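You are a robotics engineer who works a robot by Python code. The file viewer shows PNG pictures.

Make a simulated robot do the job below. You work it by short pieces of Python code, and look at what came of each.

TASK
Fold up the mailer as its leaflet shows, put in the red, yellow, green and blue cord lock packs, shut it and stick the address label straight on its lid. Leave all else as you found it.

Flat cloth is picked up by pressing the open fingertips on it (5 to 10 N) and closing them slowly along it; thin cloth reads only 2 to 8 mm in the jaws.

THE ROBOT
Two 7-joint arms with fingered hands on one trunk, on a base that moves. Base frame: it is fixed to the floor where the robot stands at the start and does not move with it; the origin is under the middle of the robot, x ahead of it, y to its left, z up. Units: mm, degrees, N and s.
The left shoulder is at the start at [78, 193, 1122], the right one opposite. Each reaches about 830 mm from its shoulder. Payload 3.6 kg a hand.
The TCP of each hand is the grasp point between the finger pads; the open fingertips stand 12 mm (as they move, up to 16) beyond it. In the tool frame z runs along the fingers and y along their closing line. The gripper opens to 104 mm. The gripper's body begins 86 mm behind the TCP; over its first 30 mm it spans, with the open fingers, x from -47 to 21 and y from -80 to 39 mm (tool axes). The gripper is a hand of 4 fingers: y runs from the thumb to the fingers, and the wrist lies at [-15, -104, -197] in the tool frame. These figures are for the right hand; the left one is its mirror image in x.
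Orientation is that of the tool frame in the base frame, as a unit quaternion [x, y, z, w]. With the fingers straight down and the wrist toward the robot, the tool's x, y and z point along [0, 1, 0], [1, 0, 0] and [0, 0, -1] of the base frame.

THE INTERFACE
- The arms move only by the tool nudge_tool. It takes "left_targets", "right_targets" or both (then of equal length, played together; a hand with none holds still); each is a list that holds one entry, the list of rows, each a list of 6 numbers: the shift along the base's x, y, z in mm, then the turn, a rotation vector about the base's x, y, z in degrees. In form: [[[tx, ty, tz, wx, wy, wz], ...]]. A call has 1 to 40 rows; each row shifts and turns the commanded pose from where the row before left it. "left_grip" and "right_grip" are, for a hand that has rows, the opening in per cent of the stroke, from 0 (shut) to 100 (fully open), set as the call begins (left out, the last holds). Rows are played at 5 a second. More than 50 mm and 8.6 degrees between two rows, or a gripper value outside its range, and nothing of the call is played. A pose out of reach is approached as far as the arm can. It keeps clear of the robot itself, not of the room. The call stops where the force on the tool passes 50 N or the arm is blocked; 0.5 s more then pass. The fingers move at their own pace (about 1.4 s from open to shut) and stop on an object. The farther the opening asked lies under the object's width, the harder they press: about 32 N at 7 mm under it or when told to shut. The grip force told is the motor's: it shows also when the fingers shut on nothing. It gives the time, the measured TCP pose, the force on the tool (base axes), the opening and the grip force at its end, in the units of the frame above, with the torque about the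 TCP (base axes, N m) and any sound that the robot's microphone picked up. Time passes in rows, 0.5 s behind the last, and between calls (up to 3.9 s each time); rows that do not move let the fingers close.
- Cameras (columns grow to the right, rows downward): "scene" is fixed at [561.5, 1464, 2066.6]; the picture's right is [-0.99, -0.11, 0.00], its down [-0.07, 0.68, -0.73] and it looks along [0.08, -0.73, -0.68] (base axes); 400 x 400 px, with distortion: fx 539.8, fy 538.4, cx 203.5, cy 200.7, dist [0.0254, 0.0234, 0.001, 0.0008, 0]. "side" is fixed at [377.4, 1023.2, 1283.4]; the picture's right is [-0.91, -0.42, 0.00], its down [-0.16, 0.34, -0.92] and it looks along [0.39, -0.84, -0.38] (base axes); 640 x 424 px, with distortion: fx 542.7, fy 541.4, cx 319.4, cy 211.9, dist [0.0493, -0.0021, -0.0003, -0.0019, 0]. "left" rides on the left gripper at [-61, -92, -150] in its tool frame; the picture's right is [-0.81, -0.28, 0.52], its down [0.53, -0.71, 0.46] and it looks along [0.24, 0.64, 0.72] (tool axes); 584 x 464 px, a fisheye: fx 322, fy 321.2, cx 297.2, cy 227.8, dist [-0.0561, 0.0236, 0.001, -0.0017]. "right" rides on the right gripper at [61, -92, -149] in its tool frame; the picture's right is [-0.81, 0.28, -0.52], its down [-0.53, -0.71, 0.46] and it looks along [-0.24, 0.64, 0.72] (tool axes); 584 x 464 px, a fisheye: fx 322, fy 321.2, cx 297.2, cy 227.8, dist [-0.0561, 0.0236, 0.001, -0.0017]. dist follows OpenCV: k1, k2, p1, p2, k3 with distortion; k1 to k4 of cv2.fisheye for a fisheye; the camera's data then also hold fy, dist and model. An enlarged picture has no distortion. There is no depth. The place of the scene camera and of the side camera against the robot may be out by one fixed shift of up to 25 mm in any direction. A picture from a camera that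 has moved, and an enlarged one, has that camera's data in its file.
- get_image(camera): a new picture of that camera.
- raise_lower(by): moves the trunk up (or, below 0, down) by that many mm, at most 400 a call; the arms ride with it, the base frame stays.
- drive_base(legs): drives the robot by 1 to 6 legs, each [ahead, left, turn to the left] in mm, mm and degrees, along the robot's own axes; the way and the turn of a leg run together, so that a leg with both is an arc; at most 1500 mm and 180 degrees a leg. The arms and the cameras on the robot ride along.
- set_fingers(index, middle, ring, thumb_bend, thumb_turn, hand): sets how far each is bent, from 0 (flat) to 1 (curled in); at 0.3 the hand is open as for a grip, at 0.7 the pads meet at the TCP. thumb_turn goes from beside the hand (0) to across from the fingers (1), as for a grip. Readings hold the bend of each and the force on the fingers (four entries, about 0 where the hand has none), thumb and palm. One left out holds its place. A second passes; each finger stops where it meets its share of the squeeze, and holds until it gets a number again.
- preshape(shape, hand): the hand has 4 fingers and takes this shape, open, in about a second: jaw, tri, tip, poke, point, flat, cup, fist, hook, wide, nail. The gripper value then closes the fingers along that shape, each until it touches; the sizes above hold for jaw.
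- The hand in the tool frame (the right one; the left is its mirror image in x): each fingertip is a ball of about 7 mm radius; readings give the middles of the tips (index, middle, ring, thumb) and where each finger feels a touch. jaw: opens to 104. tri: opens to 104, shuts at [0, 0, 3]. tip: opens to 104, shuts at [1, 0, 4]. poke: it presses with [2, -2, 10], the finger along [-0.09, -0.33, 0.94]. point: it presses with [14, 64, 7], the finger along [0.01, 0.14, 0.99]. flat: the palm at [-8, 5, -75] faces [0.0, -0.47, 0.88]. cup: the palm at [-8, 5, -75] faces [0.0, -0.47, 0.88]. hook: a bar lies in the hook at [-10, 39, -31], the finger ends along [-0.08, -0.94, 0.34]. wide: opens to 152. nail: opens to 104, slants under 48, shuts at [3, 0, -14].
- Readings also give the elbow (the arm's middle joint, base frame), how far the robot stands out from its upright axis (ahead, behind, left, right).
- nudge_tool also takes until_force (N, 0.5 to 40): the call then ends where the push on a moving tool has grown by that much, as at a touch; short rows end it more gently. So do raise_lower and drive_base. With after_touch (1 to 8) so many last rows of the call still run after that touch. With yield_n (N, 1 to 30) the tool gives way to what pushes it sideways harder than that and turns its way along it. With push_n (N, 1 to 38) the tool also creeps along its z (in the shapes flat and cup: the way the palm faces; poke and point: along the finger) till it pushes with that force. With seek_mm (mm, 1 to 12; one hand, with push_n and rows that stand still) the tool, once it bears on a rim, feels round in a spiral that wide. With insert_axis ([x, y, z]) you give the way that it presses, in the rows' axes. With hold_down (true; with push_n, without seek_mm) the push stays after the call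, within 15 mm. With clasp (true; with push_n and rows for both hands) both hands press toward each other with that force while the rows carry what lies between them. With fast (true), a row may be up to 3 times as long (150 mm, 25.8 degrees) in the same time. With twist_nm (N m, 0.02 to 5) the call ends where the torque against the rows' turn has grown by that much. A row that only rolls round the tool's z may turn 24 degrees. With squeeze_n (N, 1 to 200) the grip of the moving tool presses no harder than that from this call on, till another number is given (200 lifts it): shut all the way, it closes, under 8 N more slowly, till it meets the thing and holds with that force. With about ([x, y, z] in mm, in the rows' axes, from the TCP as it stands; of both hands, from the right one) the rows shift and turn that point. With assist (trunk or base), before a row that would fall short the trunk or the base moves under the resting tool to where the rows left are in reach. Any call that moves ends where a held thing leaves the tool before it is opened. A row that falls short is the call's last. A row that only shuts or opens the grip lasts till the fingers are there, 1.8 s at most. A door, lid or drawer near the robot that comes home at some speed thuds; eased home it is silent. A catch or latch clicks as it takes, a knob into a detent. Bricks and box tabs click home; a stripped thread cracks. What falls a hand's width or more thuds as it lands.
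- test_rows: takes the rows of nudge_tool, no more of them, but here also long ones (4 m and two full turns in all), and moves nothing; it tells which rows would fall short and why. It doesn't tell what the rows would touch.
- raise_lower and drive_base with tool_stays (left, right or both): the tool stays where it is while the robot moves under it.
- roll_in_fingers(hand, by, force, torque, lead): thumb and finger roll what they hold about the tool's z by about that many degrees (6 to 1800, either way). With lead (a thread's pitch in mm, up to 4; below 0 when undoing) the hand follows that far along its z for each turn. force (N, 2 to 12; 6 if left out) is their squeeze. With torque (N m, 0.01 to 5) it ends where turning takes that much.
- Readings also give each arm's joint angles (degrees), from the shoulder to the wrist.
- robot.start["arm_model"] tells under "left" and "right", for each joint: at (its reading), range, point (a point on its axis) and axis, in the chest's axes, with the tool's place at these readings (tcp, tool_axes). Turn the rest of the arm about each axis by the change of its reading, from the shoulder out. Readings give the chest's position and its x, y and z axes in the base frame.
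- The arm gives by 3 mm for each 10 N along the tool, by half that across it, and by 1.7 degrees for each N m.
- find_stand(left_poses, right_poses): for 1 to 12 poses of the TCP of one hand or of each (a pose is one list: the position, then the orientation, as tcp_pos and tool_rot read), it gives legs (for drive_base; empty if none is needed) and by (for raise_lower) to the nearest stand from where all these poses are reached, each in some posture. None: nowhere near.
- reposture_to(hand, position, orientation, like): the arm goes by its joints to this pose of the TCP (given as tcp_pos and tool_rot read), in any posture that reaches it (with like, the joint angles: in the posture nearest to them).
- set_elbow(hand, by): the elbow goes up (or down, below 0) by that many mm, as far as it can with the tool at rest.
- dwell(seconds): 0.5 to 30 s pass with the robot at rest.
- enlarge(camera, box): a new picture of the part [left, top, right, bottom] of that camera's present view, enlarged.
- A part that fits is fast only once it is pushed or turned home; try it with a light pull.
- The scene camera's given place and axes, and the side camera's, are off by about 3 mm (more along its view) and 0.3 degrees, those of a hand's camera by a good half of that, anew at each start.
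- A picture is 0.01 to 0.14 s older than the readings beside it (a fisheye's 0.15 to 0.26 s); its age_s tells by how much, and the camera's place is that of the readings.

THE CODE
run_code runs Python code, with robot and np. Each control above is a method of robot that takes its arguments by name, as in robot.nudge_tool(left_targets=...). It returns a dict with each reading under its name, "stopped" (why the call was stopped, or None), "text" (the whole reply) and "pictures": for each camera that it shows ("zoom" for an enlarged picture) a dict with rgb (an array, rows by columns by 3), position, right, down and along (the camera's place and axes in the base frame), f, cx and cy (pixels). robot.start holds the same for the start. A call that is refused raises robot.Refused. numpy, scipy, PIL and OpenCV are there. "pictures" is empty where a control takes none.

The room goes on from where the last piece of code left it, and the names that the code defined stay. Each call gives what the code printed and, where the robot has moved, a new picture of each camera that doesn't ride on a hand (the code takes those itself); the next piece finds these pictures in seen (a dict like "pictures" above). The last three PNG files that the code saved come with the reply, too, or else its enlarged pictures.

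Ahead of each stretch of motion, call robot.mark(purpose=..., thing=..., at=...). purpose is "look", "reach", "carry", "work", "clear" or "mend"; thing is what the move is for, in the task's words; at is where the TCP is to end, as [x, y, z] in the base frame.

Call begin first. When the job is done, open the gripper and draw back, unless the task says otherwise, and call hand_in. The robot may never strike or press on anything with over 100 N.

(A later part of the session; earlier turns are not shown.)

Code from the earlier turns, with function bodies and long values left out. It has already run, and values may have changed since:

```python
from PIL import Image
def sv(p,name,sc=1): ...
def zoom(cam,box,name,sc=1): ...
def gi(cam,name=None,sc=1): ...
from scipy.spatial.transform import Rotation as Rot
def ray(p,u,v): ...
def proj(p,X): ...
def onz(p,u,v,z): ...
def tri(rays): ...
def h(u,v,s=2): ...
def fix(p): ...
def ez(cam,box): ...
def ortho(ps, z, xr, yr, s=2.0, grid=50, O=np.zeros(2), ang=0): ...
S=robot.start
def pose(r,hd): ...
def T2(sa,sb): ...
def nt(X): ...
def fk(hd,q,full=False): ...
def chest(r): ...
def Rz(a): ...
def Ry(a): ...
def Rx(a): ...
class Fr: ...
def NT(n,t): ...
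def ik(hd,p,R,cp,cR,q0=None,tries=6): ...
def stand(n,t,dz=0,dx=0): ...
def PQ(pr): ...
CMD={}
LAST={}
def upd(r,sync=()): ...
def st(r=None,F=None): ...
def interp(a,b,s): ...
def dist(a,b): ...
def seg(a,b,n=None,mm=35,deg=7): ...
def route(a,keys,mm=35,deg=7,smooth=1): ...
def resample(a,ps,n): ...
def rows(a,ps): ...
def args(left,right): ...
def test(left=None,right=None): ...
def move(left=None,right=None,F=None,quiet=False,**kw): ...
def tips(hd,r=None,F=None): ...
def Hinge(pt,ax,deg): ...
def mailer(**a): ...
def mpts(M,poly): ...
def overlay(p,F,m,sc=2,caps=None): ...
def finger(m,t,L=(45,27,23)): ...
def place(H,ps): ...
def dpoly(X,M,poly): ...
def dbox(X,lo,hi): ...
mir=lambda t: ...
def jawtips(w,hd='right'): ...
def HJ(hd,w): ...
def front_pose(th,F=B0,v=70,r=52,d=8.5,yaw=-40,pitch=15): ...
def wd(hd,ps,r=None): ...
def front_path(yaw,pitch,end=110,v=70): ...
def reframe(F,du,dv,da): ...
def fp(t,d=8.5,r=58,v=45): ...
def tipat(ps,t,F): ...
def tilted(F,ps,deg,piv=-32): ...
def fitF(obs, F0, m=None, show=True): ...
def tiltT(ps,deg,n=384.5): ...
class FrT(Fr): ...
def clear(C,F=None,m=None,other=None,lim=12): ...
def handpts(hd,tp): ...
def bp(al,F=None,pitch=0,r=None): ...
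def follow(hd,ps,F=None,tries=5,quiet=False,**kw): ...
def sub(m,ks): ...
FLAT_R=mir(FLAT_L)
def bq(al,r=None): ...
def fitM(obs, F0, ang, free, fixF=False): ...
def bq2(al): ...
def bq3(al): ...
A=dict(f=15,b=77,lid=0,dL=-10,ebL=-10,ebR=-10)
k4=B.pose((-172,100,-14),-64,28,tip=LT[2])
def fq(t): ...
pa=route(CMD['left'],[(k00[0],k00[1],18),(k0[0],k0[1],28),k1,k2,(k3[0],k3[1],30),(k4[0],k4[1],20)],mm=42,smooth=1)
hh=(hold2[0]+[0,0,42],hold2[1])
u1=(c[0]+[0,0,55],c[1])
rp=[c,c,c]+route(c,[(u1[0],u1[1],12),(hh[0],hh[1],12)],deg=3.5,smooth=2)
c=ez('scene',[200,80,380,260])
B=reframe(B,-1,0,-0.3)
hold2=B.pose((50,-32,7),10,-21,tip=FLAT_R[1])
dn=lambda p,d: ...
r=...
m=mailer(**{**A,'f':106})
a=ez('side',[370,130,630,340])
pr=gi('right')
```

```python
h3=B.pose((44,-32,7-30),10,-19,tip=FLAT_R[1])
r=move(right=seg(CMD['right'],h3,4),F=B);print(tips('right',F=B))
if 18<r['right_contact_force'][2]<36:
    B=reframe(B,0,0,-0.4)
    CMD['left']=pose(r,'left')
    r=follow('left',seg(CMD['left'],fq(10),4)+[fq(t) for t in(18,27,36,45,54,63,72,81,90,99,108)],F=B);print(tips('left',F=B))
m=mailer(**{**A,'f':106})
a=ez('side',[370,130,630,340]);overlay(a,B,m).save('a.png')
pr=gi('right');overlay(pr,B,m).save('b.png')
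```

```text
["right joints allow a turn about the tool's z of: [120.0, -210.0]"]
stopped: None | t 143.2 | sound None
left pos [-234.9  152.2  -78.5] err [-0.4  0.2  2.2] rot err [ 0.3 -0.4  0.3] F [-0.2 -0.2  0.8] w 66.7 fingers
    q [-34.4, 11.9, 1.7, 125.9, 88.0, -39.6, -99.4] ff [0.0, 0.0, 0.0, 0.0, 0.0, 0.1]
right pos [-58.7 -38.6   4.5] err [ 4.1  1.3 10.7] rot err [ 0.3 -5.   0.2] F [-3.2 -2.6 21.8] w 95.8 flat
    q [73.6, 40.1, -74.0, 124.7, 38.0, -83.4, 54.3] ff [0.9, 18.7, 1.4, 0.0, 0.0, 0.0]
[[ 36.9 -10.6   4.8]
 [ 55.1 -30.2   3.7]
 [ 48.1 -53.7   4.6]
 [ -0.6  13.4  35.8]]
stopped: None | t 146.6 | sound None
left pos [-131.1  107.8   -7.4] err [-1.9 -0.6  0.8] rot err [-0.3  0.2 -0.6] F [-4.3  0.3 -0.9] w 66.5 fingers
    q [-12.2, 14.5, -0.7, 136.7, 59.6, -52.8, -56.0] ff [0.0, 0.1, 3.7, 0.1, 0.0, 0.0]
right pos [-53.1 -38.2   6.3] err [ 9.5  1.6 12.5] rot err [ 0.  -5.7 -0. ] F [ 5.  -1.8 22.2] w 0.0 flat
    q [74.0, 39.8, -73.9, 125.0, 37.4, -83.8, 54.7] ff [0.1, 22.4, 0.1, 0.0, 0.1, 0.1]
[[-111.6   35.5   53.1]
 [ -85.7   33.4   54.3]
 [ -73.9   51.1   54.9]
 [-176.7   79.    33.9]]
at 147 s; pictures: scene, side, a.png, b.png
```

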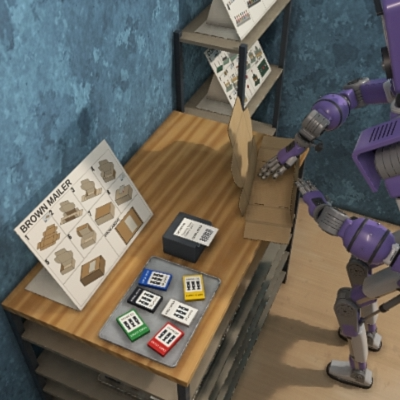

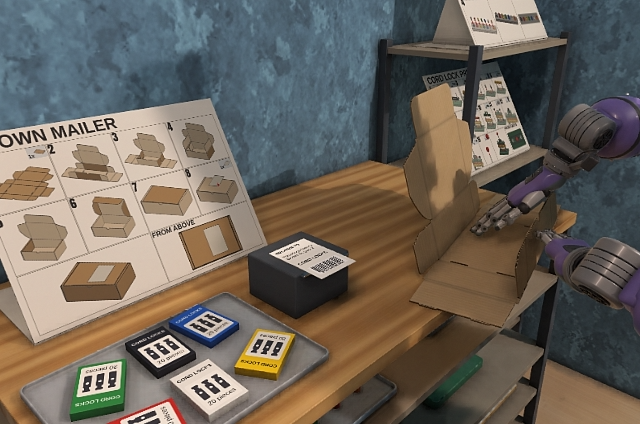

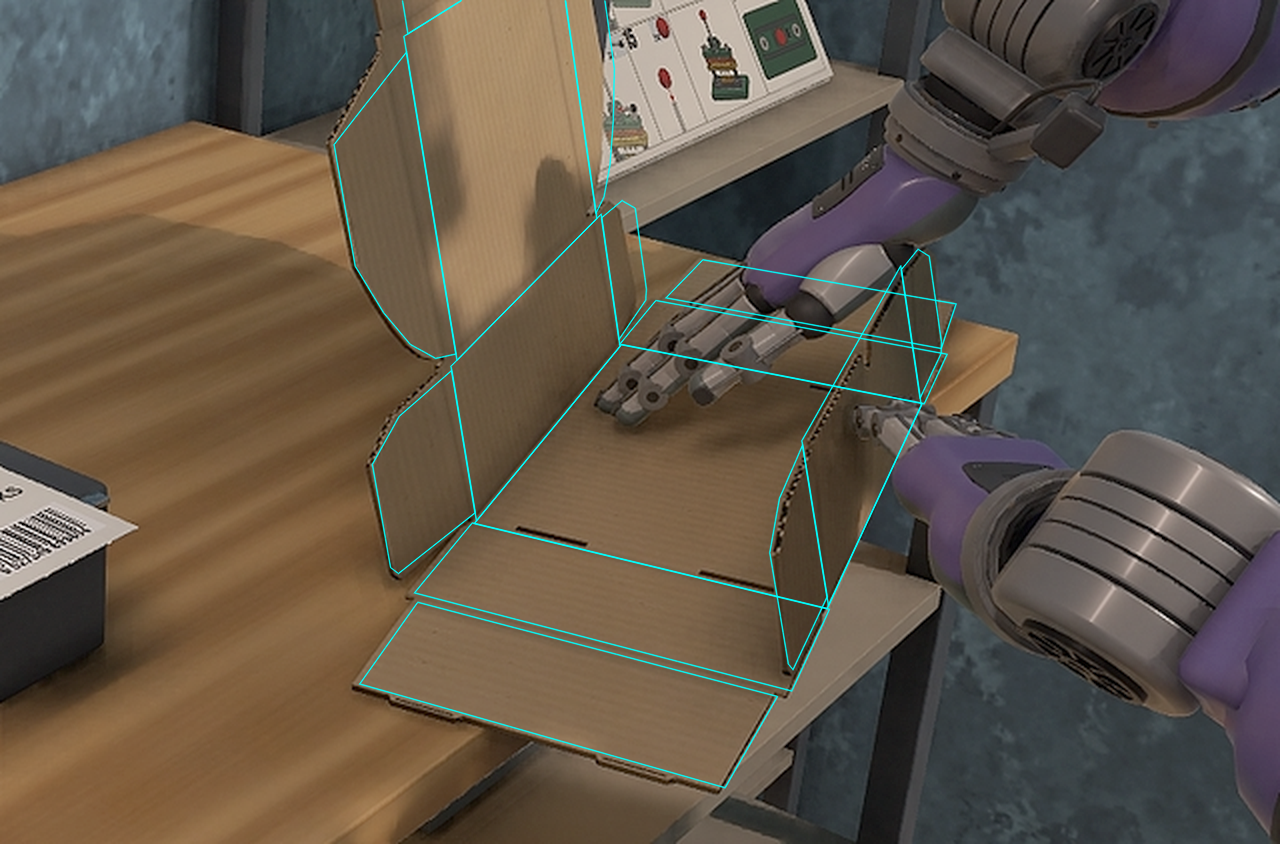

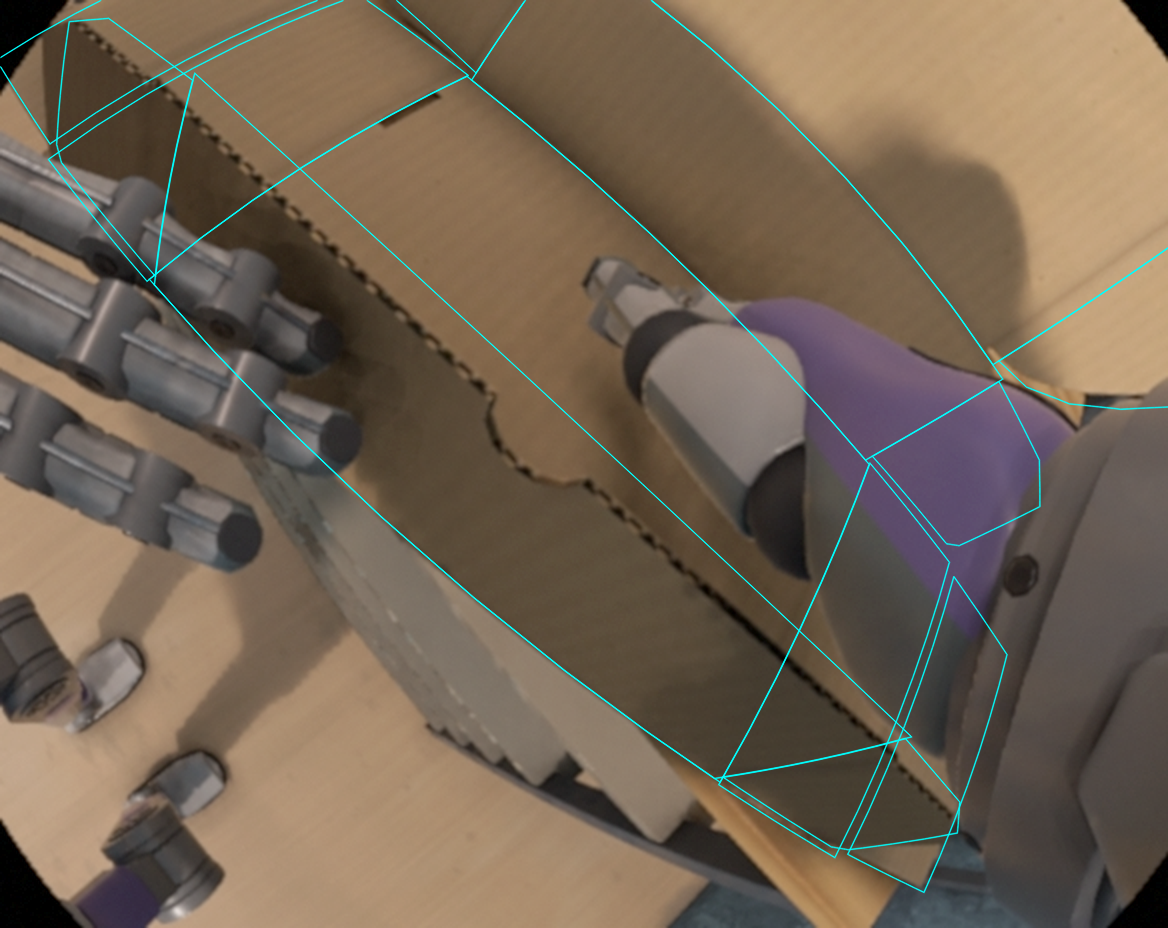

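```python
r=LAST['r'];cur=pose(r,'right');RT=np.array(r['right_fingertips']);HRn=handpts('right',RT);print(RT,tips('right',F=B))
def rotabout(ps,c,axis,deg):
    Rr=Rot.from_rotvec(np.array(axis,float)*np.radians(deg));return c+Rr.apply(ps[0]-c),Rr*ps[1]
tp=tips('right')[1];vax=B.R.apply([0,1,0])
for d in(0,8,14):
    C=place(HRn,rotabout(cur,tp,vax,d));print(d,[clear(C,B,sub(mailer(f=f,b=76),('front','back','lid')),lim=15) for f in(110,120,130,140)])
```

```text
[[ 12.1  97.1 -25. ]
 [-10.5 108.  -20.6]
 [-32.6  98.5 -24.1]
 [ 40.8  56.8 -46.5]] [[ 43.4  -8.2   8.2]
 [ 56.9 -28.8   1.6]
 [ 52.5 -52.    7.4]
 [  4.4  14.1  38.2]]
0 [['table:middleD -2', 'front:thumbP 6', 'back:middleD 12'], ['table:middleD -2', 'front:thumbP 2', 'back:middleD 12'], ['table:middleD -2', 'front:thumbD 2', 'back:middleD 12'], ['table:middleD -2', 'front:thumbD 2', 'back:middleD 12']]
8 [['table:middleD -2', 'back:middleD 12'], ['table:middleD -2', 'back:middleD 12'], ['table:middleD -2', 'back:middleD 12'], ['table:middleD -2', 'front:thumbD 14', 'back:middleD 12']]
14 [['table:middleD -2', 'back:middleD 12'], ['table:middleD -2', 'back:middleD 12'], ['table:middleD -2', 'back:middleD 12'], ['table:middleD -2', 'back:middleD 12']]
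at 147 s; pictures: none, as the robot has not moved
```

```python
c=CMD['right'];tpc=c[0]+c[1].apply(FLAT_R[1]);tg=rotabout(c,tpc,vax,6);tg=(tg[0]+[0,0,2],tg[1])
ls=[fq(t) for t in(111,116,122,129,136,142,147,151)]
rs=seg(c,tg,3)+[tg]*5
r=move(left=ls,right=rs,F=B);print(tips('left',F=B),tips('right',F=B))
m=mailer(**{**A,'f':140})
a=ez('side',[370,130,630,340]);overlay(a,B,m).save('a.png')
pr=gi('right');overlay(pr,B,m).save('b.png')
```

```text
["left joints allow a turn about the tool's z of: [270.0, -20.0]", "right joints allow a turn about the tool's z of: [130.0, -200.0]"]
stopped: None | t 148.5 | sound None
left pos [-94.3 110.2 -25.8] err [-1.8 -0.1  2.8] rot err [-0.8 -0.7 -0.5] F [-5.8  2.   3.9] w 66.6 fingers
    q [-4.9, 16.2, -1.0, 129.9, 61.3, -53.6, -56.1] ff [0.0, 0.1, 6.1, 0.0, 0.0, 0.0]
right pos [-50.9 -39.   19.4] err [ 9.2  0.8 12.6] rot err [ 0.1 -6.   0.1] F [ 8.   0.  22.2] w 0.0 flat
    q [78.0, 38.0, -73.0, 121.2, 46.8, -86.4, 52.6] ff [0.0, 22.6, 0.0, 0.0, 0.0, 0.0]
[[ -75.9   36.9   33.8]
 [ -49.9   34.6   35.1]
 [ -39.3   49.9   41.3]
 [-140.5   81.2   14.7]] [[ 45.1  -8.7  11.6]
 [ 56.2 -30.7   3. ]
 [ 54.3 -52.4   9.8]
 [  9.3  13.5  45.4]]
at 149 s; pictures: scene, side, a.png, b.png
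```

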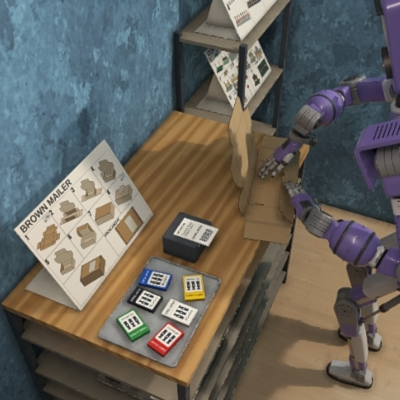

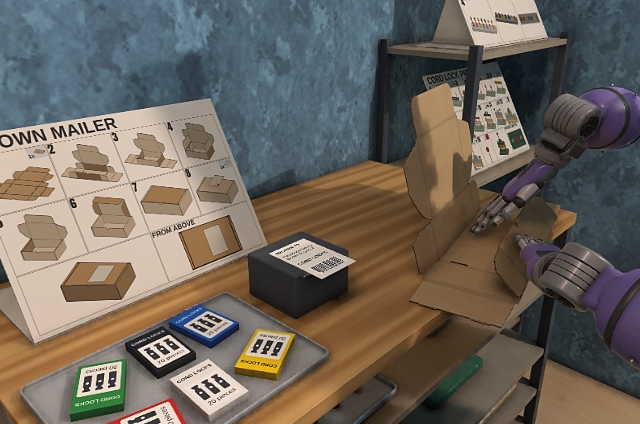

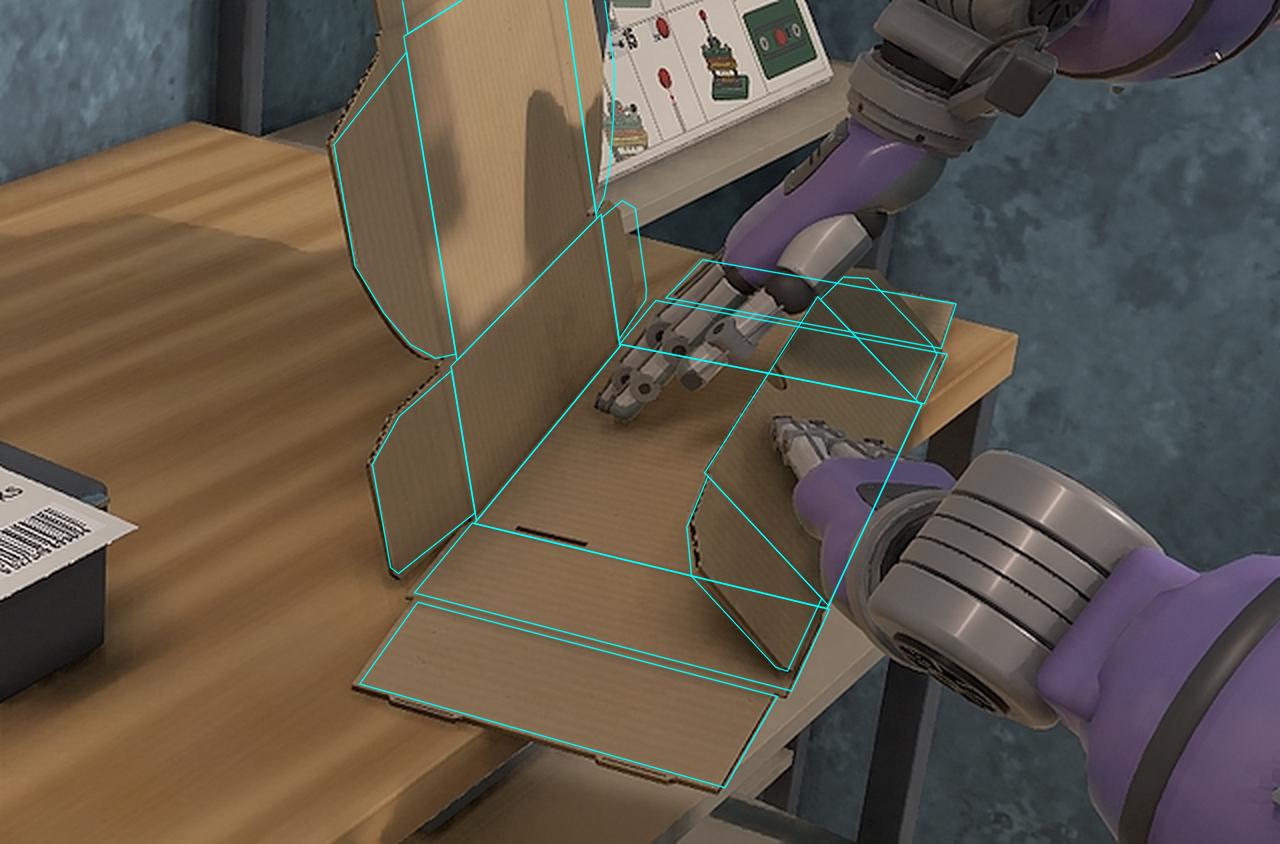

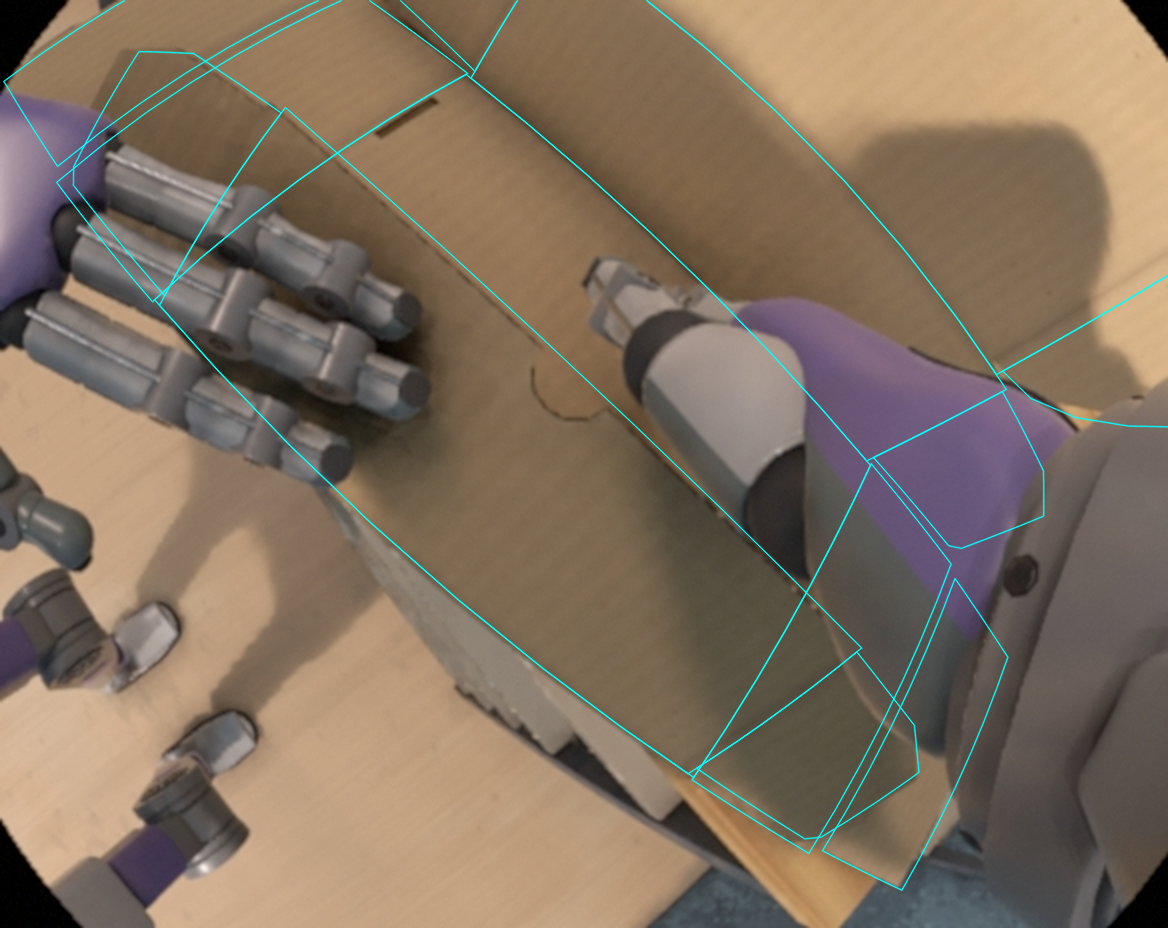

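```python
r=follow('left',[fq(t) for t in(156,160,162)],F=B,quiet=True);print(r['left_contact_force'],tips('left',F=B)[2])
a=ez('side',[370,130,630,340]);overlay(a,B,mailer(**{**A,'f':145})).save('a.png')
robot.mark(purpose='clear',thing='mailer front wall',at=list(map(float,fq(60)[0])))
r=follow('left',[fq(t) for t in(152,138,124,110,96,83,71,60)],F=B);print(tips('left',F=B))
m=mailer(**{**A,'f':75})
a=ez('side',[370,130,630,340]);overlay(a,B,m).save('b.png')
pr=gi('right');overlay(pr,B,m).save('c.png')
```

```text
[-11.1, 6.0, 6.6] [-36.5  50.1  39.2]
stopped: None | t 152.5 | sound None
left pos [-175.7  108.   -23.7] err [-0.3  0.1 -1.5] rot err [-0.2  0.4 -0.2] F [-0.3 -0.8  0. ] w 66.5 fingers
    q [-22.7, 13.7, -2.6, 136.4, 64.0, -44.6, -67.0] ff [0.1, 0.1, 0.0, 0.1, 0.1, 0.1]
right pos [-50.7 -39.1  18.3] err [ 9.4  0.7 11.5] rot err [ 0.3 -6.   0.2] F [ 5.3 -0.4 23. ] w 0.0 flat
    q [77.8, 38.0, -73.1, 121.1, 46.6, -86.1, 52.6] ff [0.0, 23.4, 0.0, 0.1, 0.0, 0.0]
[[-155.4   37.6   38.8]
 [-130.1   36.3   36. ]
 [-113.2   53.9   43.1]
 [-221.1   79.4   17.9]]
at 153 s; pictures: scene, side, a.png, b.png, c.png
```

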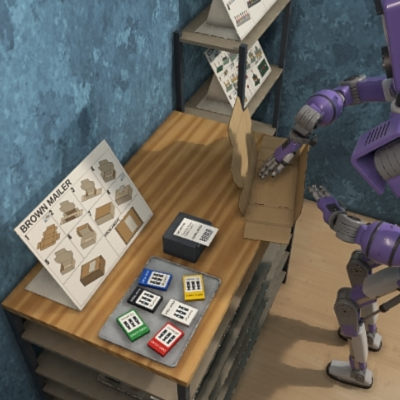

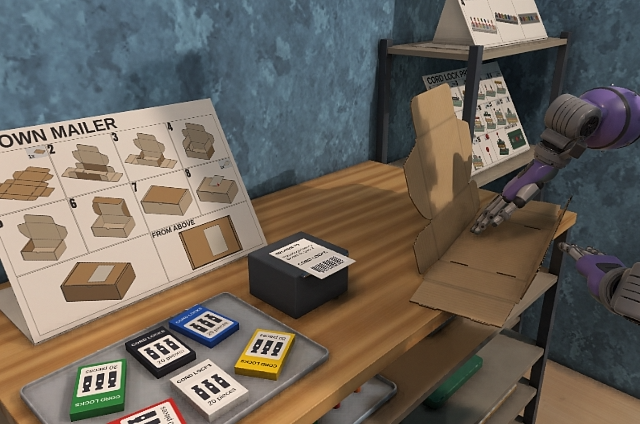

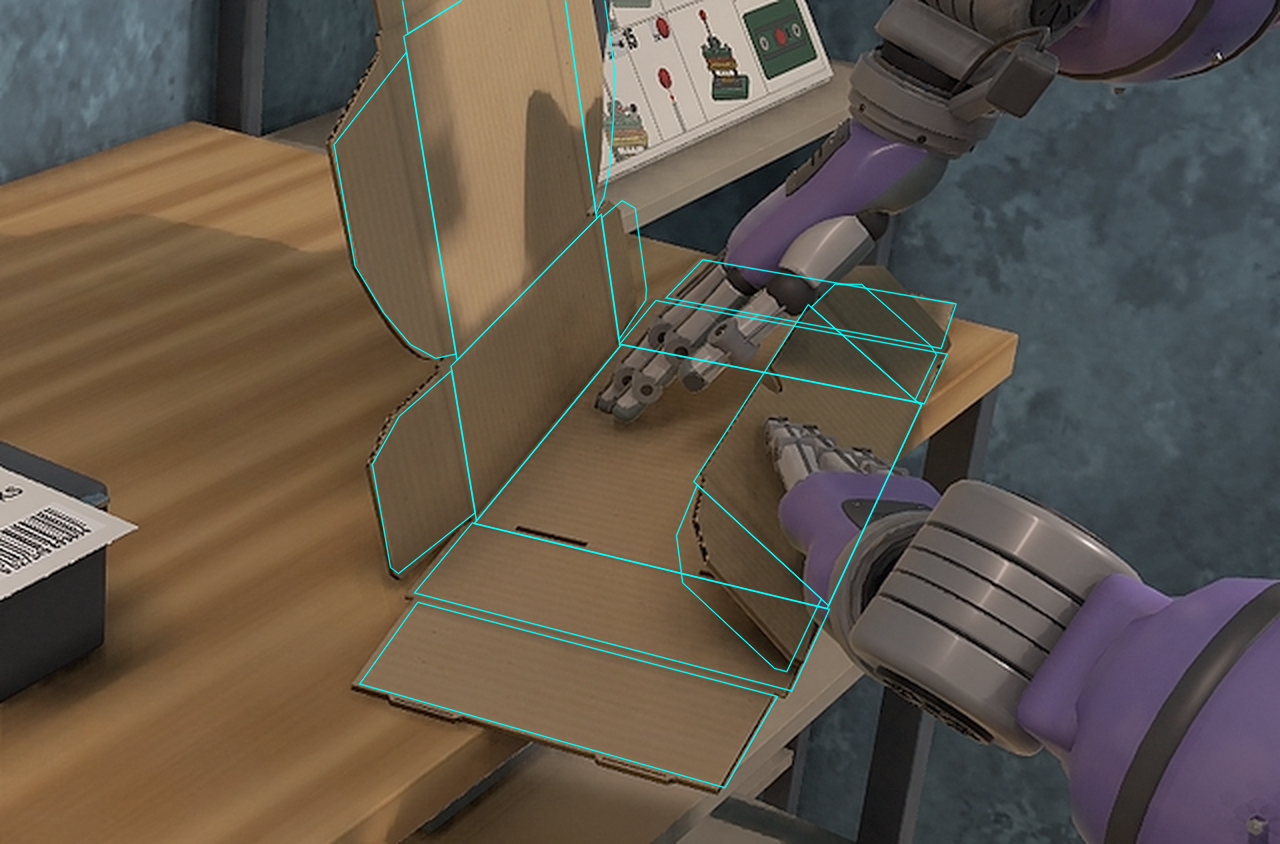

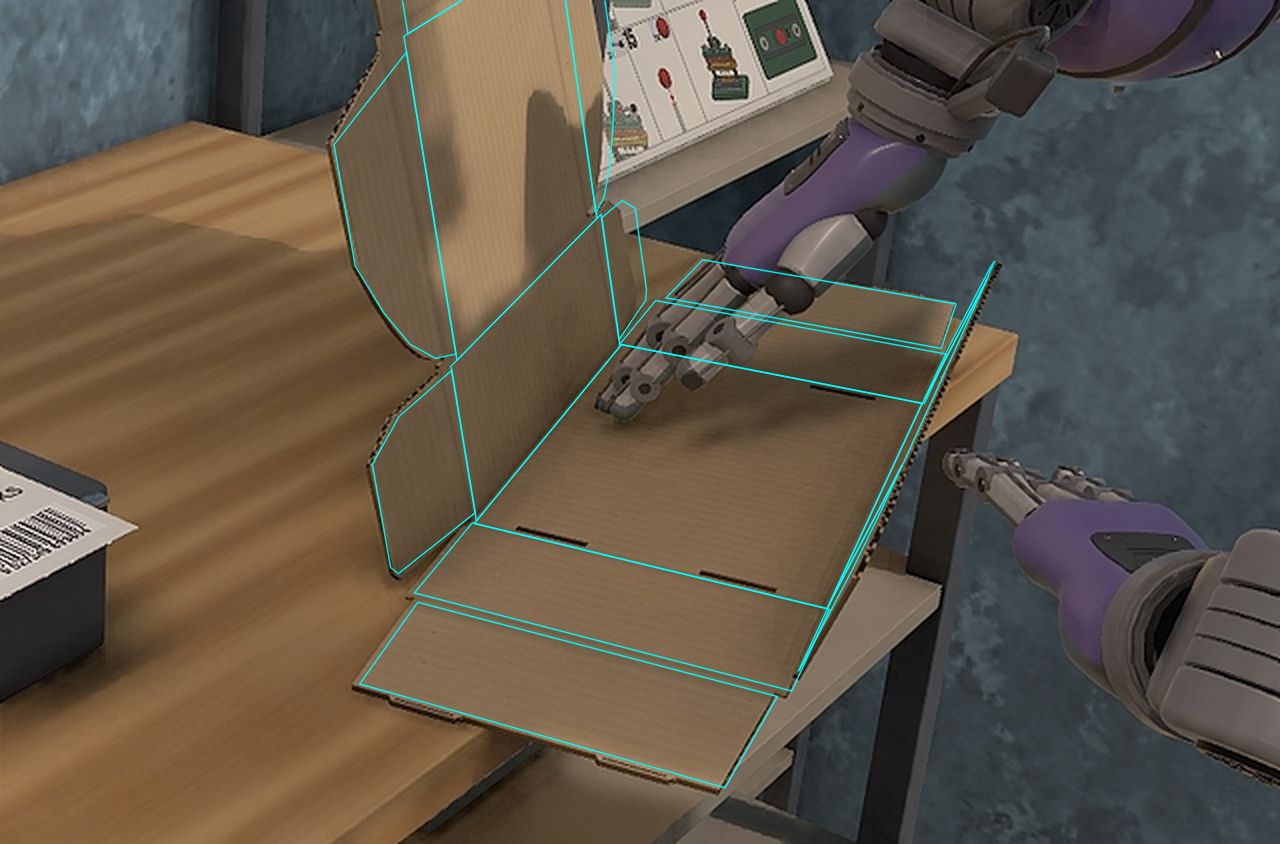

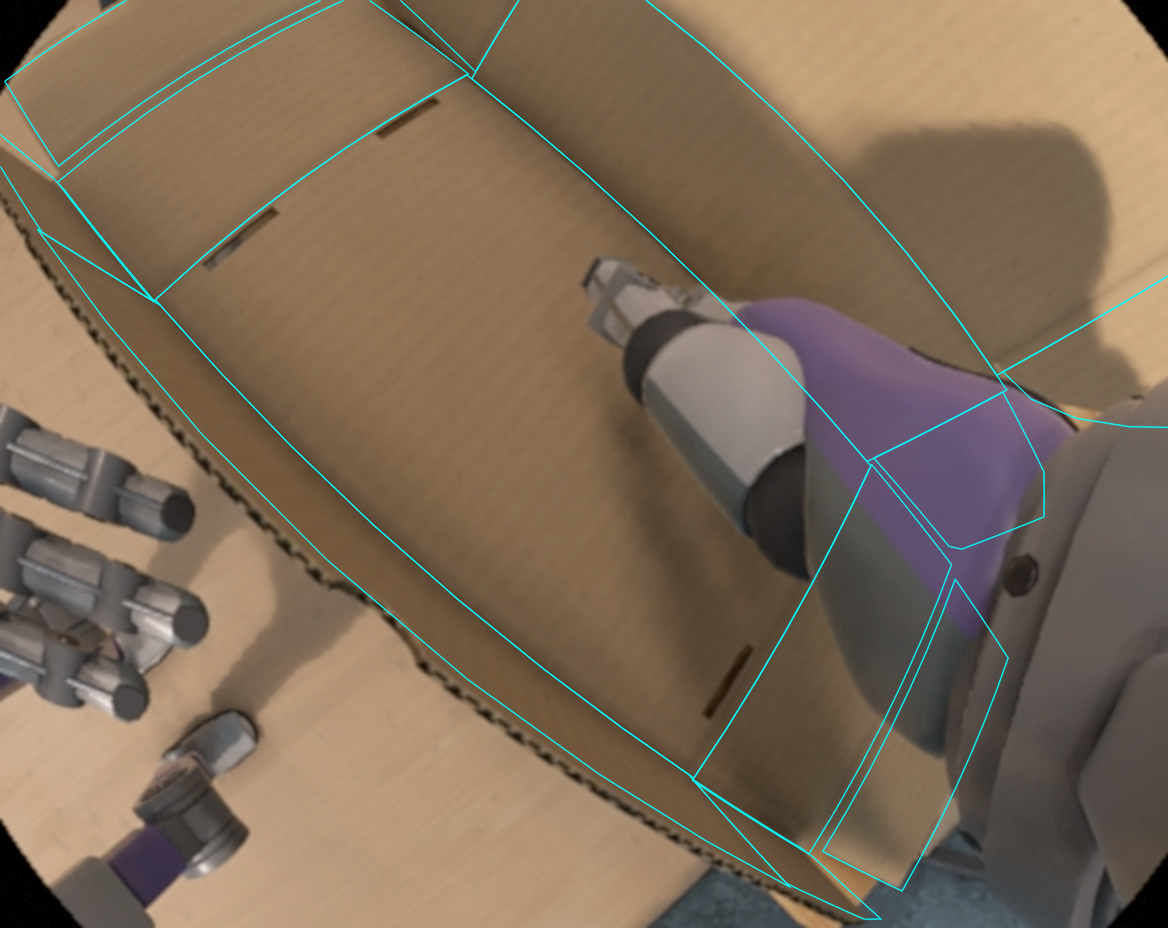

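```python
A=dict(f=72,b=76,dL=-10,ebL=-10,ebR=-5)
JL=np.array(S['left_fingertips']);JR=np.array(S['right_fingertips']);HJL=handpts('left',JL);HJR=handpts('right',JR)
def earpt(front,side,wall,e,rho,r,d):
    # point d off the ear's outer face
    s=-1 if front else 1;w=np.radians(wall);e=np.radians(e)
    ew=np.array([s*np.cos(w),0,np.sin(w)]);n=np.array([-s*np.sin(w),0,np.cos(w)]);vv=np.array([0,side,0.])
    dr=np.cos(e)*vv+np.sin(e)*n;out=np.sin(e)*vv-np.cos(e)*n
    return np.array([s*77,119*side,-1.5])+r*ew+rho*dr+d*out
def earpose(front,side,e,wall,F,J,d=8.5,r=None,yawoff=0,roll=0):
    # finger that leads: index (0) is nearest the robot, ring (2) farthest
    first,last=(2,0) if front else (0,2)
    r=np.interp(e,[0,90,150],[26,22,22]) if r is None else r
    if e<=90: fi=first;rho=np.interp(e,[0,50,90],[54,56,64])
    else: fi=last;rho=np.interp(e,[90,125,150],[30,44,52])
    return F.pose(earpt(front,side,wall,e,rho,r,d),-90*side+yawoff,0,roll,tip=J[fi])
CR=place(handpts('right',LAST['r']['right_fingertips']),pose(LAST['r'],'right'))
for front,wall,key in((True,80,'efL'),(False,82,'ebL')):
    for e in(-15,0,20,45,70,90,91,110,130,150,160):
        p=earpose(front,1,e,wall,B,JL,d=8.5 if e>=0 else 22);AA={**A,key:e,('f' if front else 'b'):wall}
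        if not front:AA['efL']=75
        print(key,e,tipat(p,JL[1],B).round(),wd('left',[p]),clear(place(HJL,p),B,mailer(**AA),CR,lim=8))
```

```text
efL -15 [-133.  166.   14.] [246] ['efL:ringP 3']
efL 0 [-107.  174.   19.] [265] ['efL:ringM -9']
efL 20 [-88. 174.  22.] [279] ['efL:ringM -7']
efL 45 [-65. 165.  24.] [295] ['efL:ringM -5']
efL 70 [-45. 148.  27.] [309] ['efL:ringM -3']
efL 90 [-35. 128.  28.] [316] ['efL:middleM -6']
efL 91 [-34. 126.  25.] [319] ['efL:middleM -7']
efL 110 [-26. 113.  26.] [325] ['efL:indexD 0']
efL 130 [-24.  96.  26.] [327] ['efL:indexD 0']
efL 150 [-31.  78.  25.] [323] ['efL:indexD -0']
efL 160 [-38.  72.  24.] [318] ['efL:indexD 0']
ebL -15 [133. 165.  19.] [477] ['ebL:indexM 2']
ebL 0 [106. 172.  22.] [452] ['ebL:indexM -8']
ebL 20 [ 87. 173.  24.] [433] ['ebL:indexM -4']
ebL 45 [ 64. 164.  26.] [411] ['ebL:indexD -0']
ebL 70 [ 44. 147.  28.] [390] ['ebL:middleM -2']
ebL 90 [ 34. 127.  28.] [379] ['ebL:middleM -7']
ebL 91 [ 33. 128.  21.] [381] ['ebL:middleM -5']
ebL 110 [ 25. 115.  22.] [373] ['ebL:ringM -1']
ebL 130 [23. 97. 22.] [372] ['ebL:ringM -0']
ebL 150 [30. 79. 21.] [380] ['ebL:ringD -0']
ebL 160 [38. 74. 20.] [388] ['ebL:ringD -0']
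at 153 s; pictures: none, as the robot has not moved
```

```python
robot.mark(purpose='reach',thing='mailer front left ear',at=list(map(float,earpose(True,1,0,76,B,JL)[0])))
r=robot.preshape(shape='jaw',hand='left');upd(r);CMD['left']=pose(r,'left');print(r['left_fingertips'],r['left_gripper_width'],tips('left',F=B))
def efl(e,d=8.5):return earpose(True,1,e,np.interp(e,[0,40],[76,82]),B,JL,d=d,yawoff=np.interp(e,[0,60],[-12,0]),roll=np.interp(e,[0,50],[6,0]))
k1=B.pose((-128,130,14),-84,16,tip=JL[2]);s0=efl(0,d=24)
pa=route(CMD['left'],[k1,s0],mm=22,deg=6)
for p in pa:print(tipat(p,JL[2],B).round(),wd('left',[p]),clear(place(HJL,p),B,mailer(**A),CR,lim=12))
es=[0,12,25,38,51,64,77,90,102,114,126,137,147,155]
arc=[efl(e) for e in es]
print([round(dist(a,b)[0]) for a,b in zip(arc,arc[1:])],wd('left',arc))
t=test(left=pa+arc)
```

```text
[[-5.7, 59.3, 2.8], [11.7, 61.8, 4.3], [28.3, 62.3, -1.1], [-3.2, -55.9, 2.5]] 97.1 [[-157.9   57.     1.9]
 [-140.9   61.8    1.6]
 [-126.7   70.7    6.5]
 [-199.   150.1  -52.1]]
[-127.   86.    7.] [272] []
[-127.  100.    9.] [267] []
[-127.  115.   12.] [265] []
[-127.  128.   14.] [266] []
[-124.  138.   15.] [265] []
[-119.  146.   16.] [265] ['efL:ringP 12']
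[-115.  155.   17.] [266] ['efL:ringP 8']
[-111.  164.   18.] [267] ['efL:ringP 5']
[-107.  173.   18.] [268] ['efL:ringM 2']
[10, 11, 11, 12, 13, 14, 15, 11, 10, 11, 10, 10, 8] [278, 284, 291, 299, 304, 308, 314, 318, 324, 328, 329, 328, 326, 322]
every row is in reach
left fingertips at the last pose, as now bent (base frame): [[415.0, 94.0, 850.0], [432.0, 93.0, 848.0], [449.0, 90.0, 852.0], [432.0, 212.0, 850.0]]
at 154 s; pictures: scene, side
```

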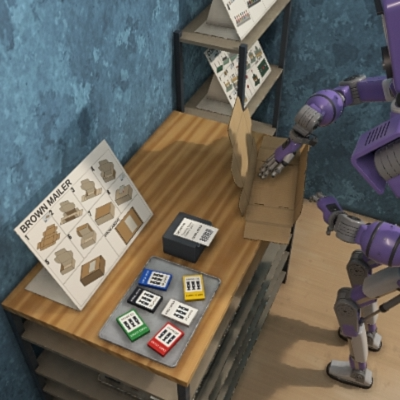

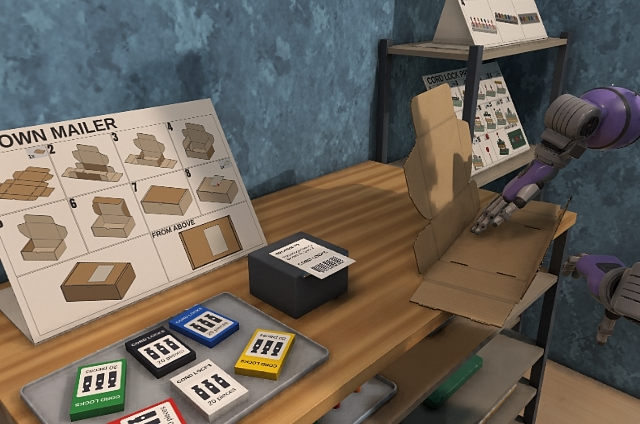

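```python
robot.mark(purpose='work',thing='mailer front left ear',at=list(map(float,arc[-1][0])))
r=follow('left',pa+arc[:8],F=B,left_grip=100);print(tips('left',F=B),r.get('left_touch'))
m=mailer(**{**A,'f':82,'efL':92})
pl=gi('left');overlay(pl,B,m).save('a.png')
pr=gi('right');overlay(pr,B,m).save('b.png')
c=ez('scene',[210,130,330,250]);overlay(c,B,m,2.5).save('c.png')
```

```text
stopped: None | t 158.4 | sound None
left pos [-45.5 185.4  31. ] err [-0.6 -1.9  1.6] rot err [ 0.2 -0.4 -0.1] F [-0.1  0.6  0.1] w 95.6 jaw
    q [27.8, 44.4, -10.8, 128.1, 71.5, -82.7, -39.0] ff [0.1, 1.0, 0.0, 0.0, 0.0, 0.0]
right pos [-51.  -39.2  18.2] err [ 9.1  0.6 11.4] rot err [ 0.3 -6.   0.2] F [ 4.7 -1.4 23.2] w 0.0 flat
    q [78.0, 38.0, -73.0, 121.5, 46.7, -86.5, 52.7] ff [0.0, 23.0, 0.0, 0.0, 0.0, 0.1]
[[-51.2 126.1  27.9]
 [-35.4 126.9  26.6]
 [-17.7 126.6  30.6]
 [-45.8 245.1  29.3]] [None, [9.3, 73.1, -12.4], None, None]
at 162 s; pictures: scene, side, a.png, b.png, c.png
```

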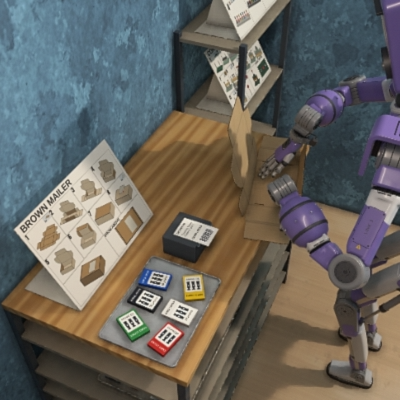

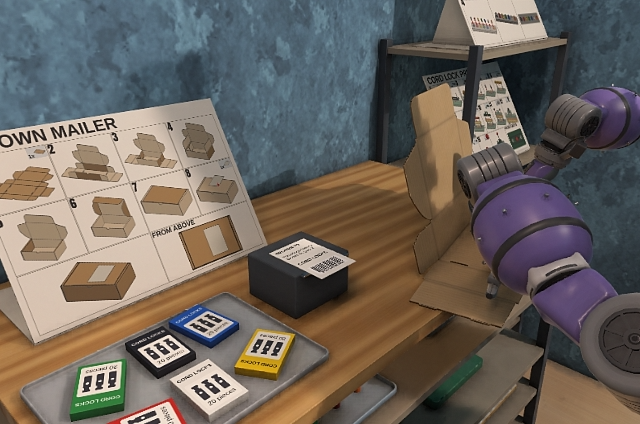

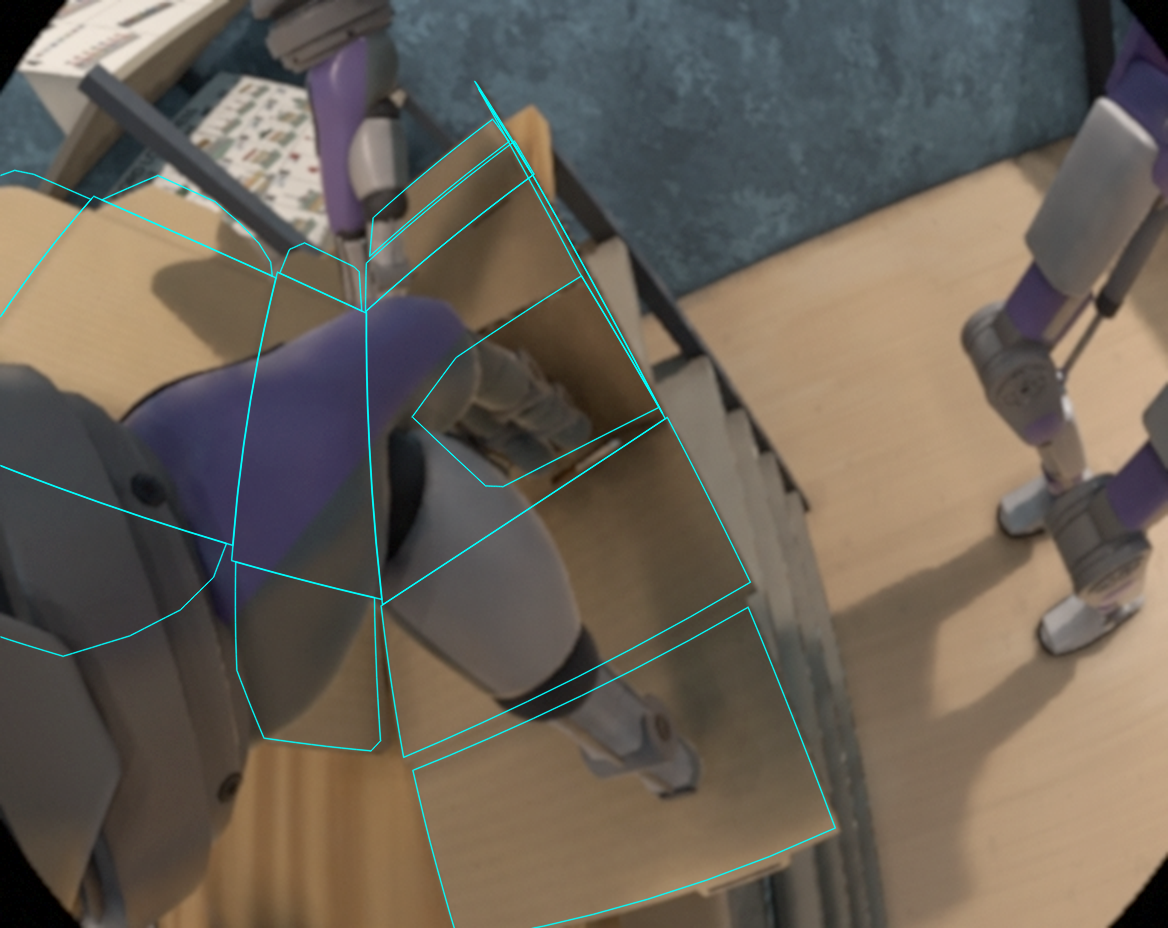

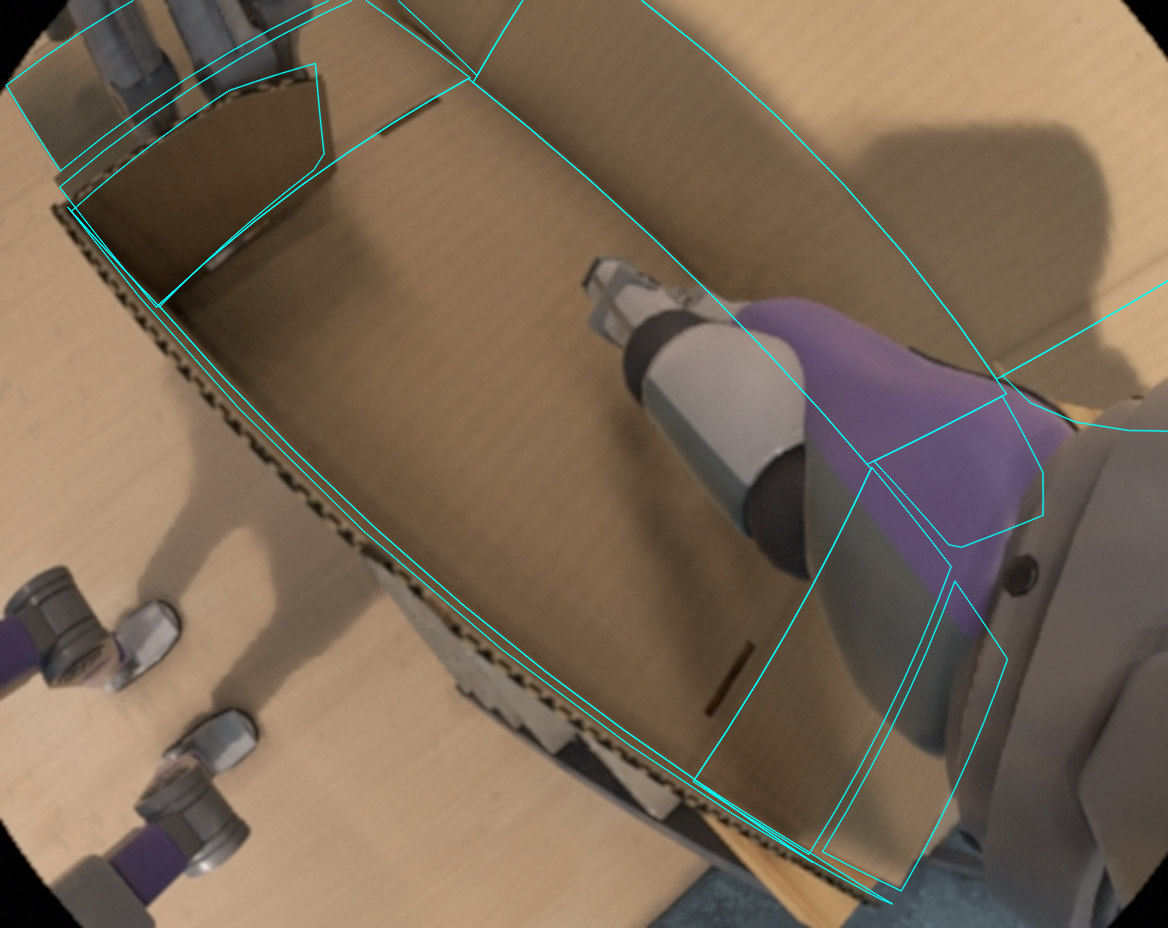

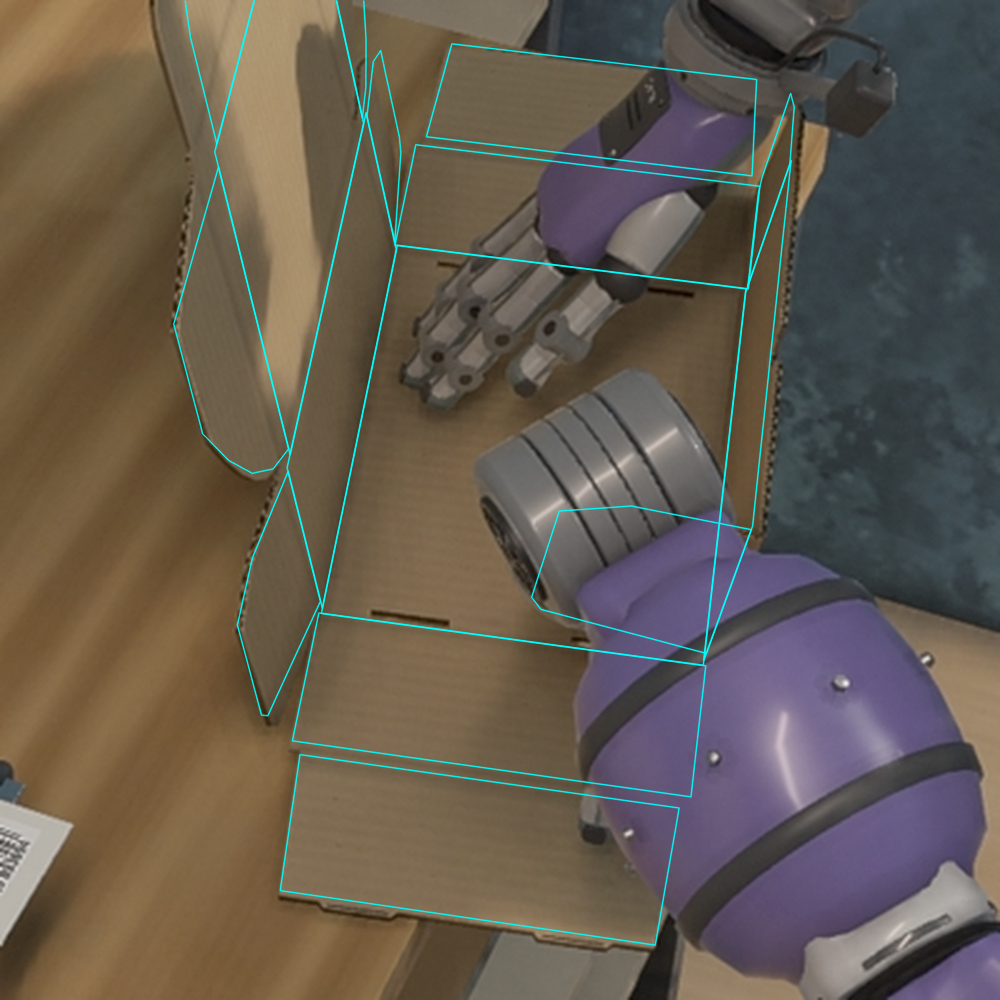

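```python
pl=gi('left');pr=gi('right');
ps=ez('scene',[150,90,260,200])
pd=gi('side')
im=Image.new('RGB',(1168,464));im.paste(Image.fromarray(pl['rgb']),(0,0));im.paste(Image.fromarray(pr['rgb']),(584,0));im.save('a.png')
sv(pd,'b.png',1.5)
print(proj(fix(gi('scene')),B.P([[0,0,0]])), proj(pd,B.P([[0,0,0]])))
sv(ps,'c.png',1)
st(LAST['r'],B)
```

```text
[[274.9 182.9]] [[501.8 245.2]]
stopped: None | t 158.4 | sound None
left pos [-45.5 185.4  31. ] err [-0.6 -1.9  1.6] rot err [ 0.2 -0.4 -0.1] F [-0.1  0.6  0.1] w 95.6 jaw
    q [27.8, 44.4, -10.8, 128.1, 71.5, -82.7, -39.0] ff [0.1, 1.0, 0.0, 0.0, 0.0, 0.0]
right pos [-51.  -39.2  18.2] err [ 9.1  0.6 11.4] rot err [ 0.3 -6.   0.2] F [ 4.7 -1.4 23.2] w 0.0 flat
    q [78.0, 38.0, -73.0, 121.5, 46.7, -86.5, 52.7] ff [0.0, 23.0, 0.0, 0.0, 0.0, 0.1]
at 166 s; pictures: a.png, b.png, c.png
```

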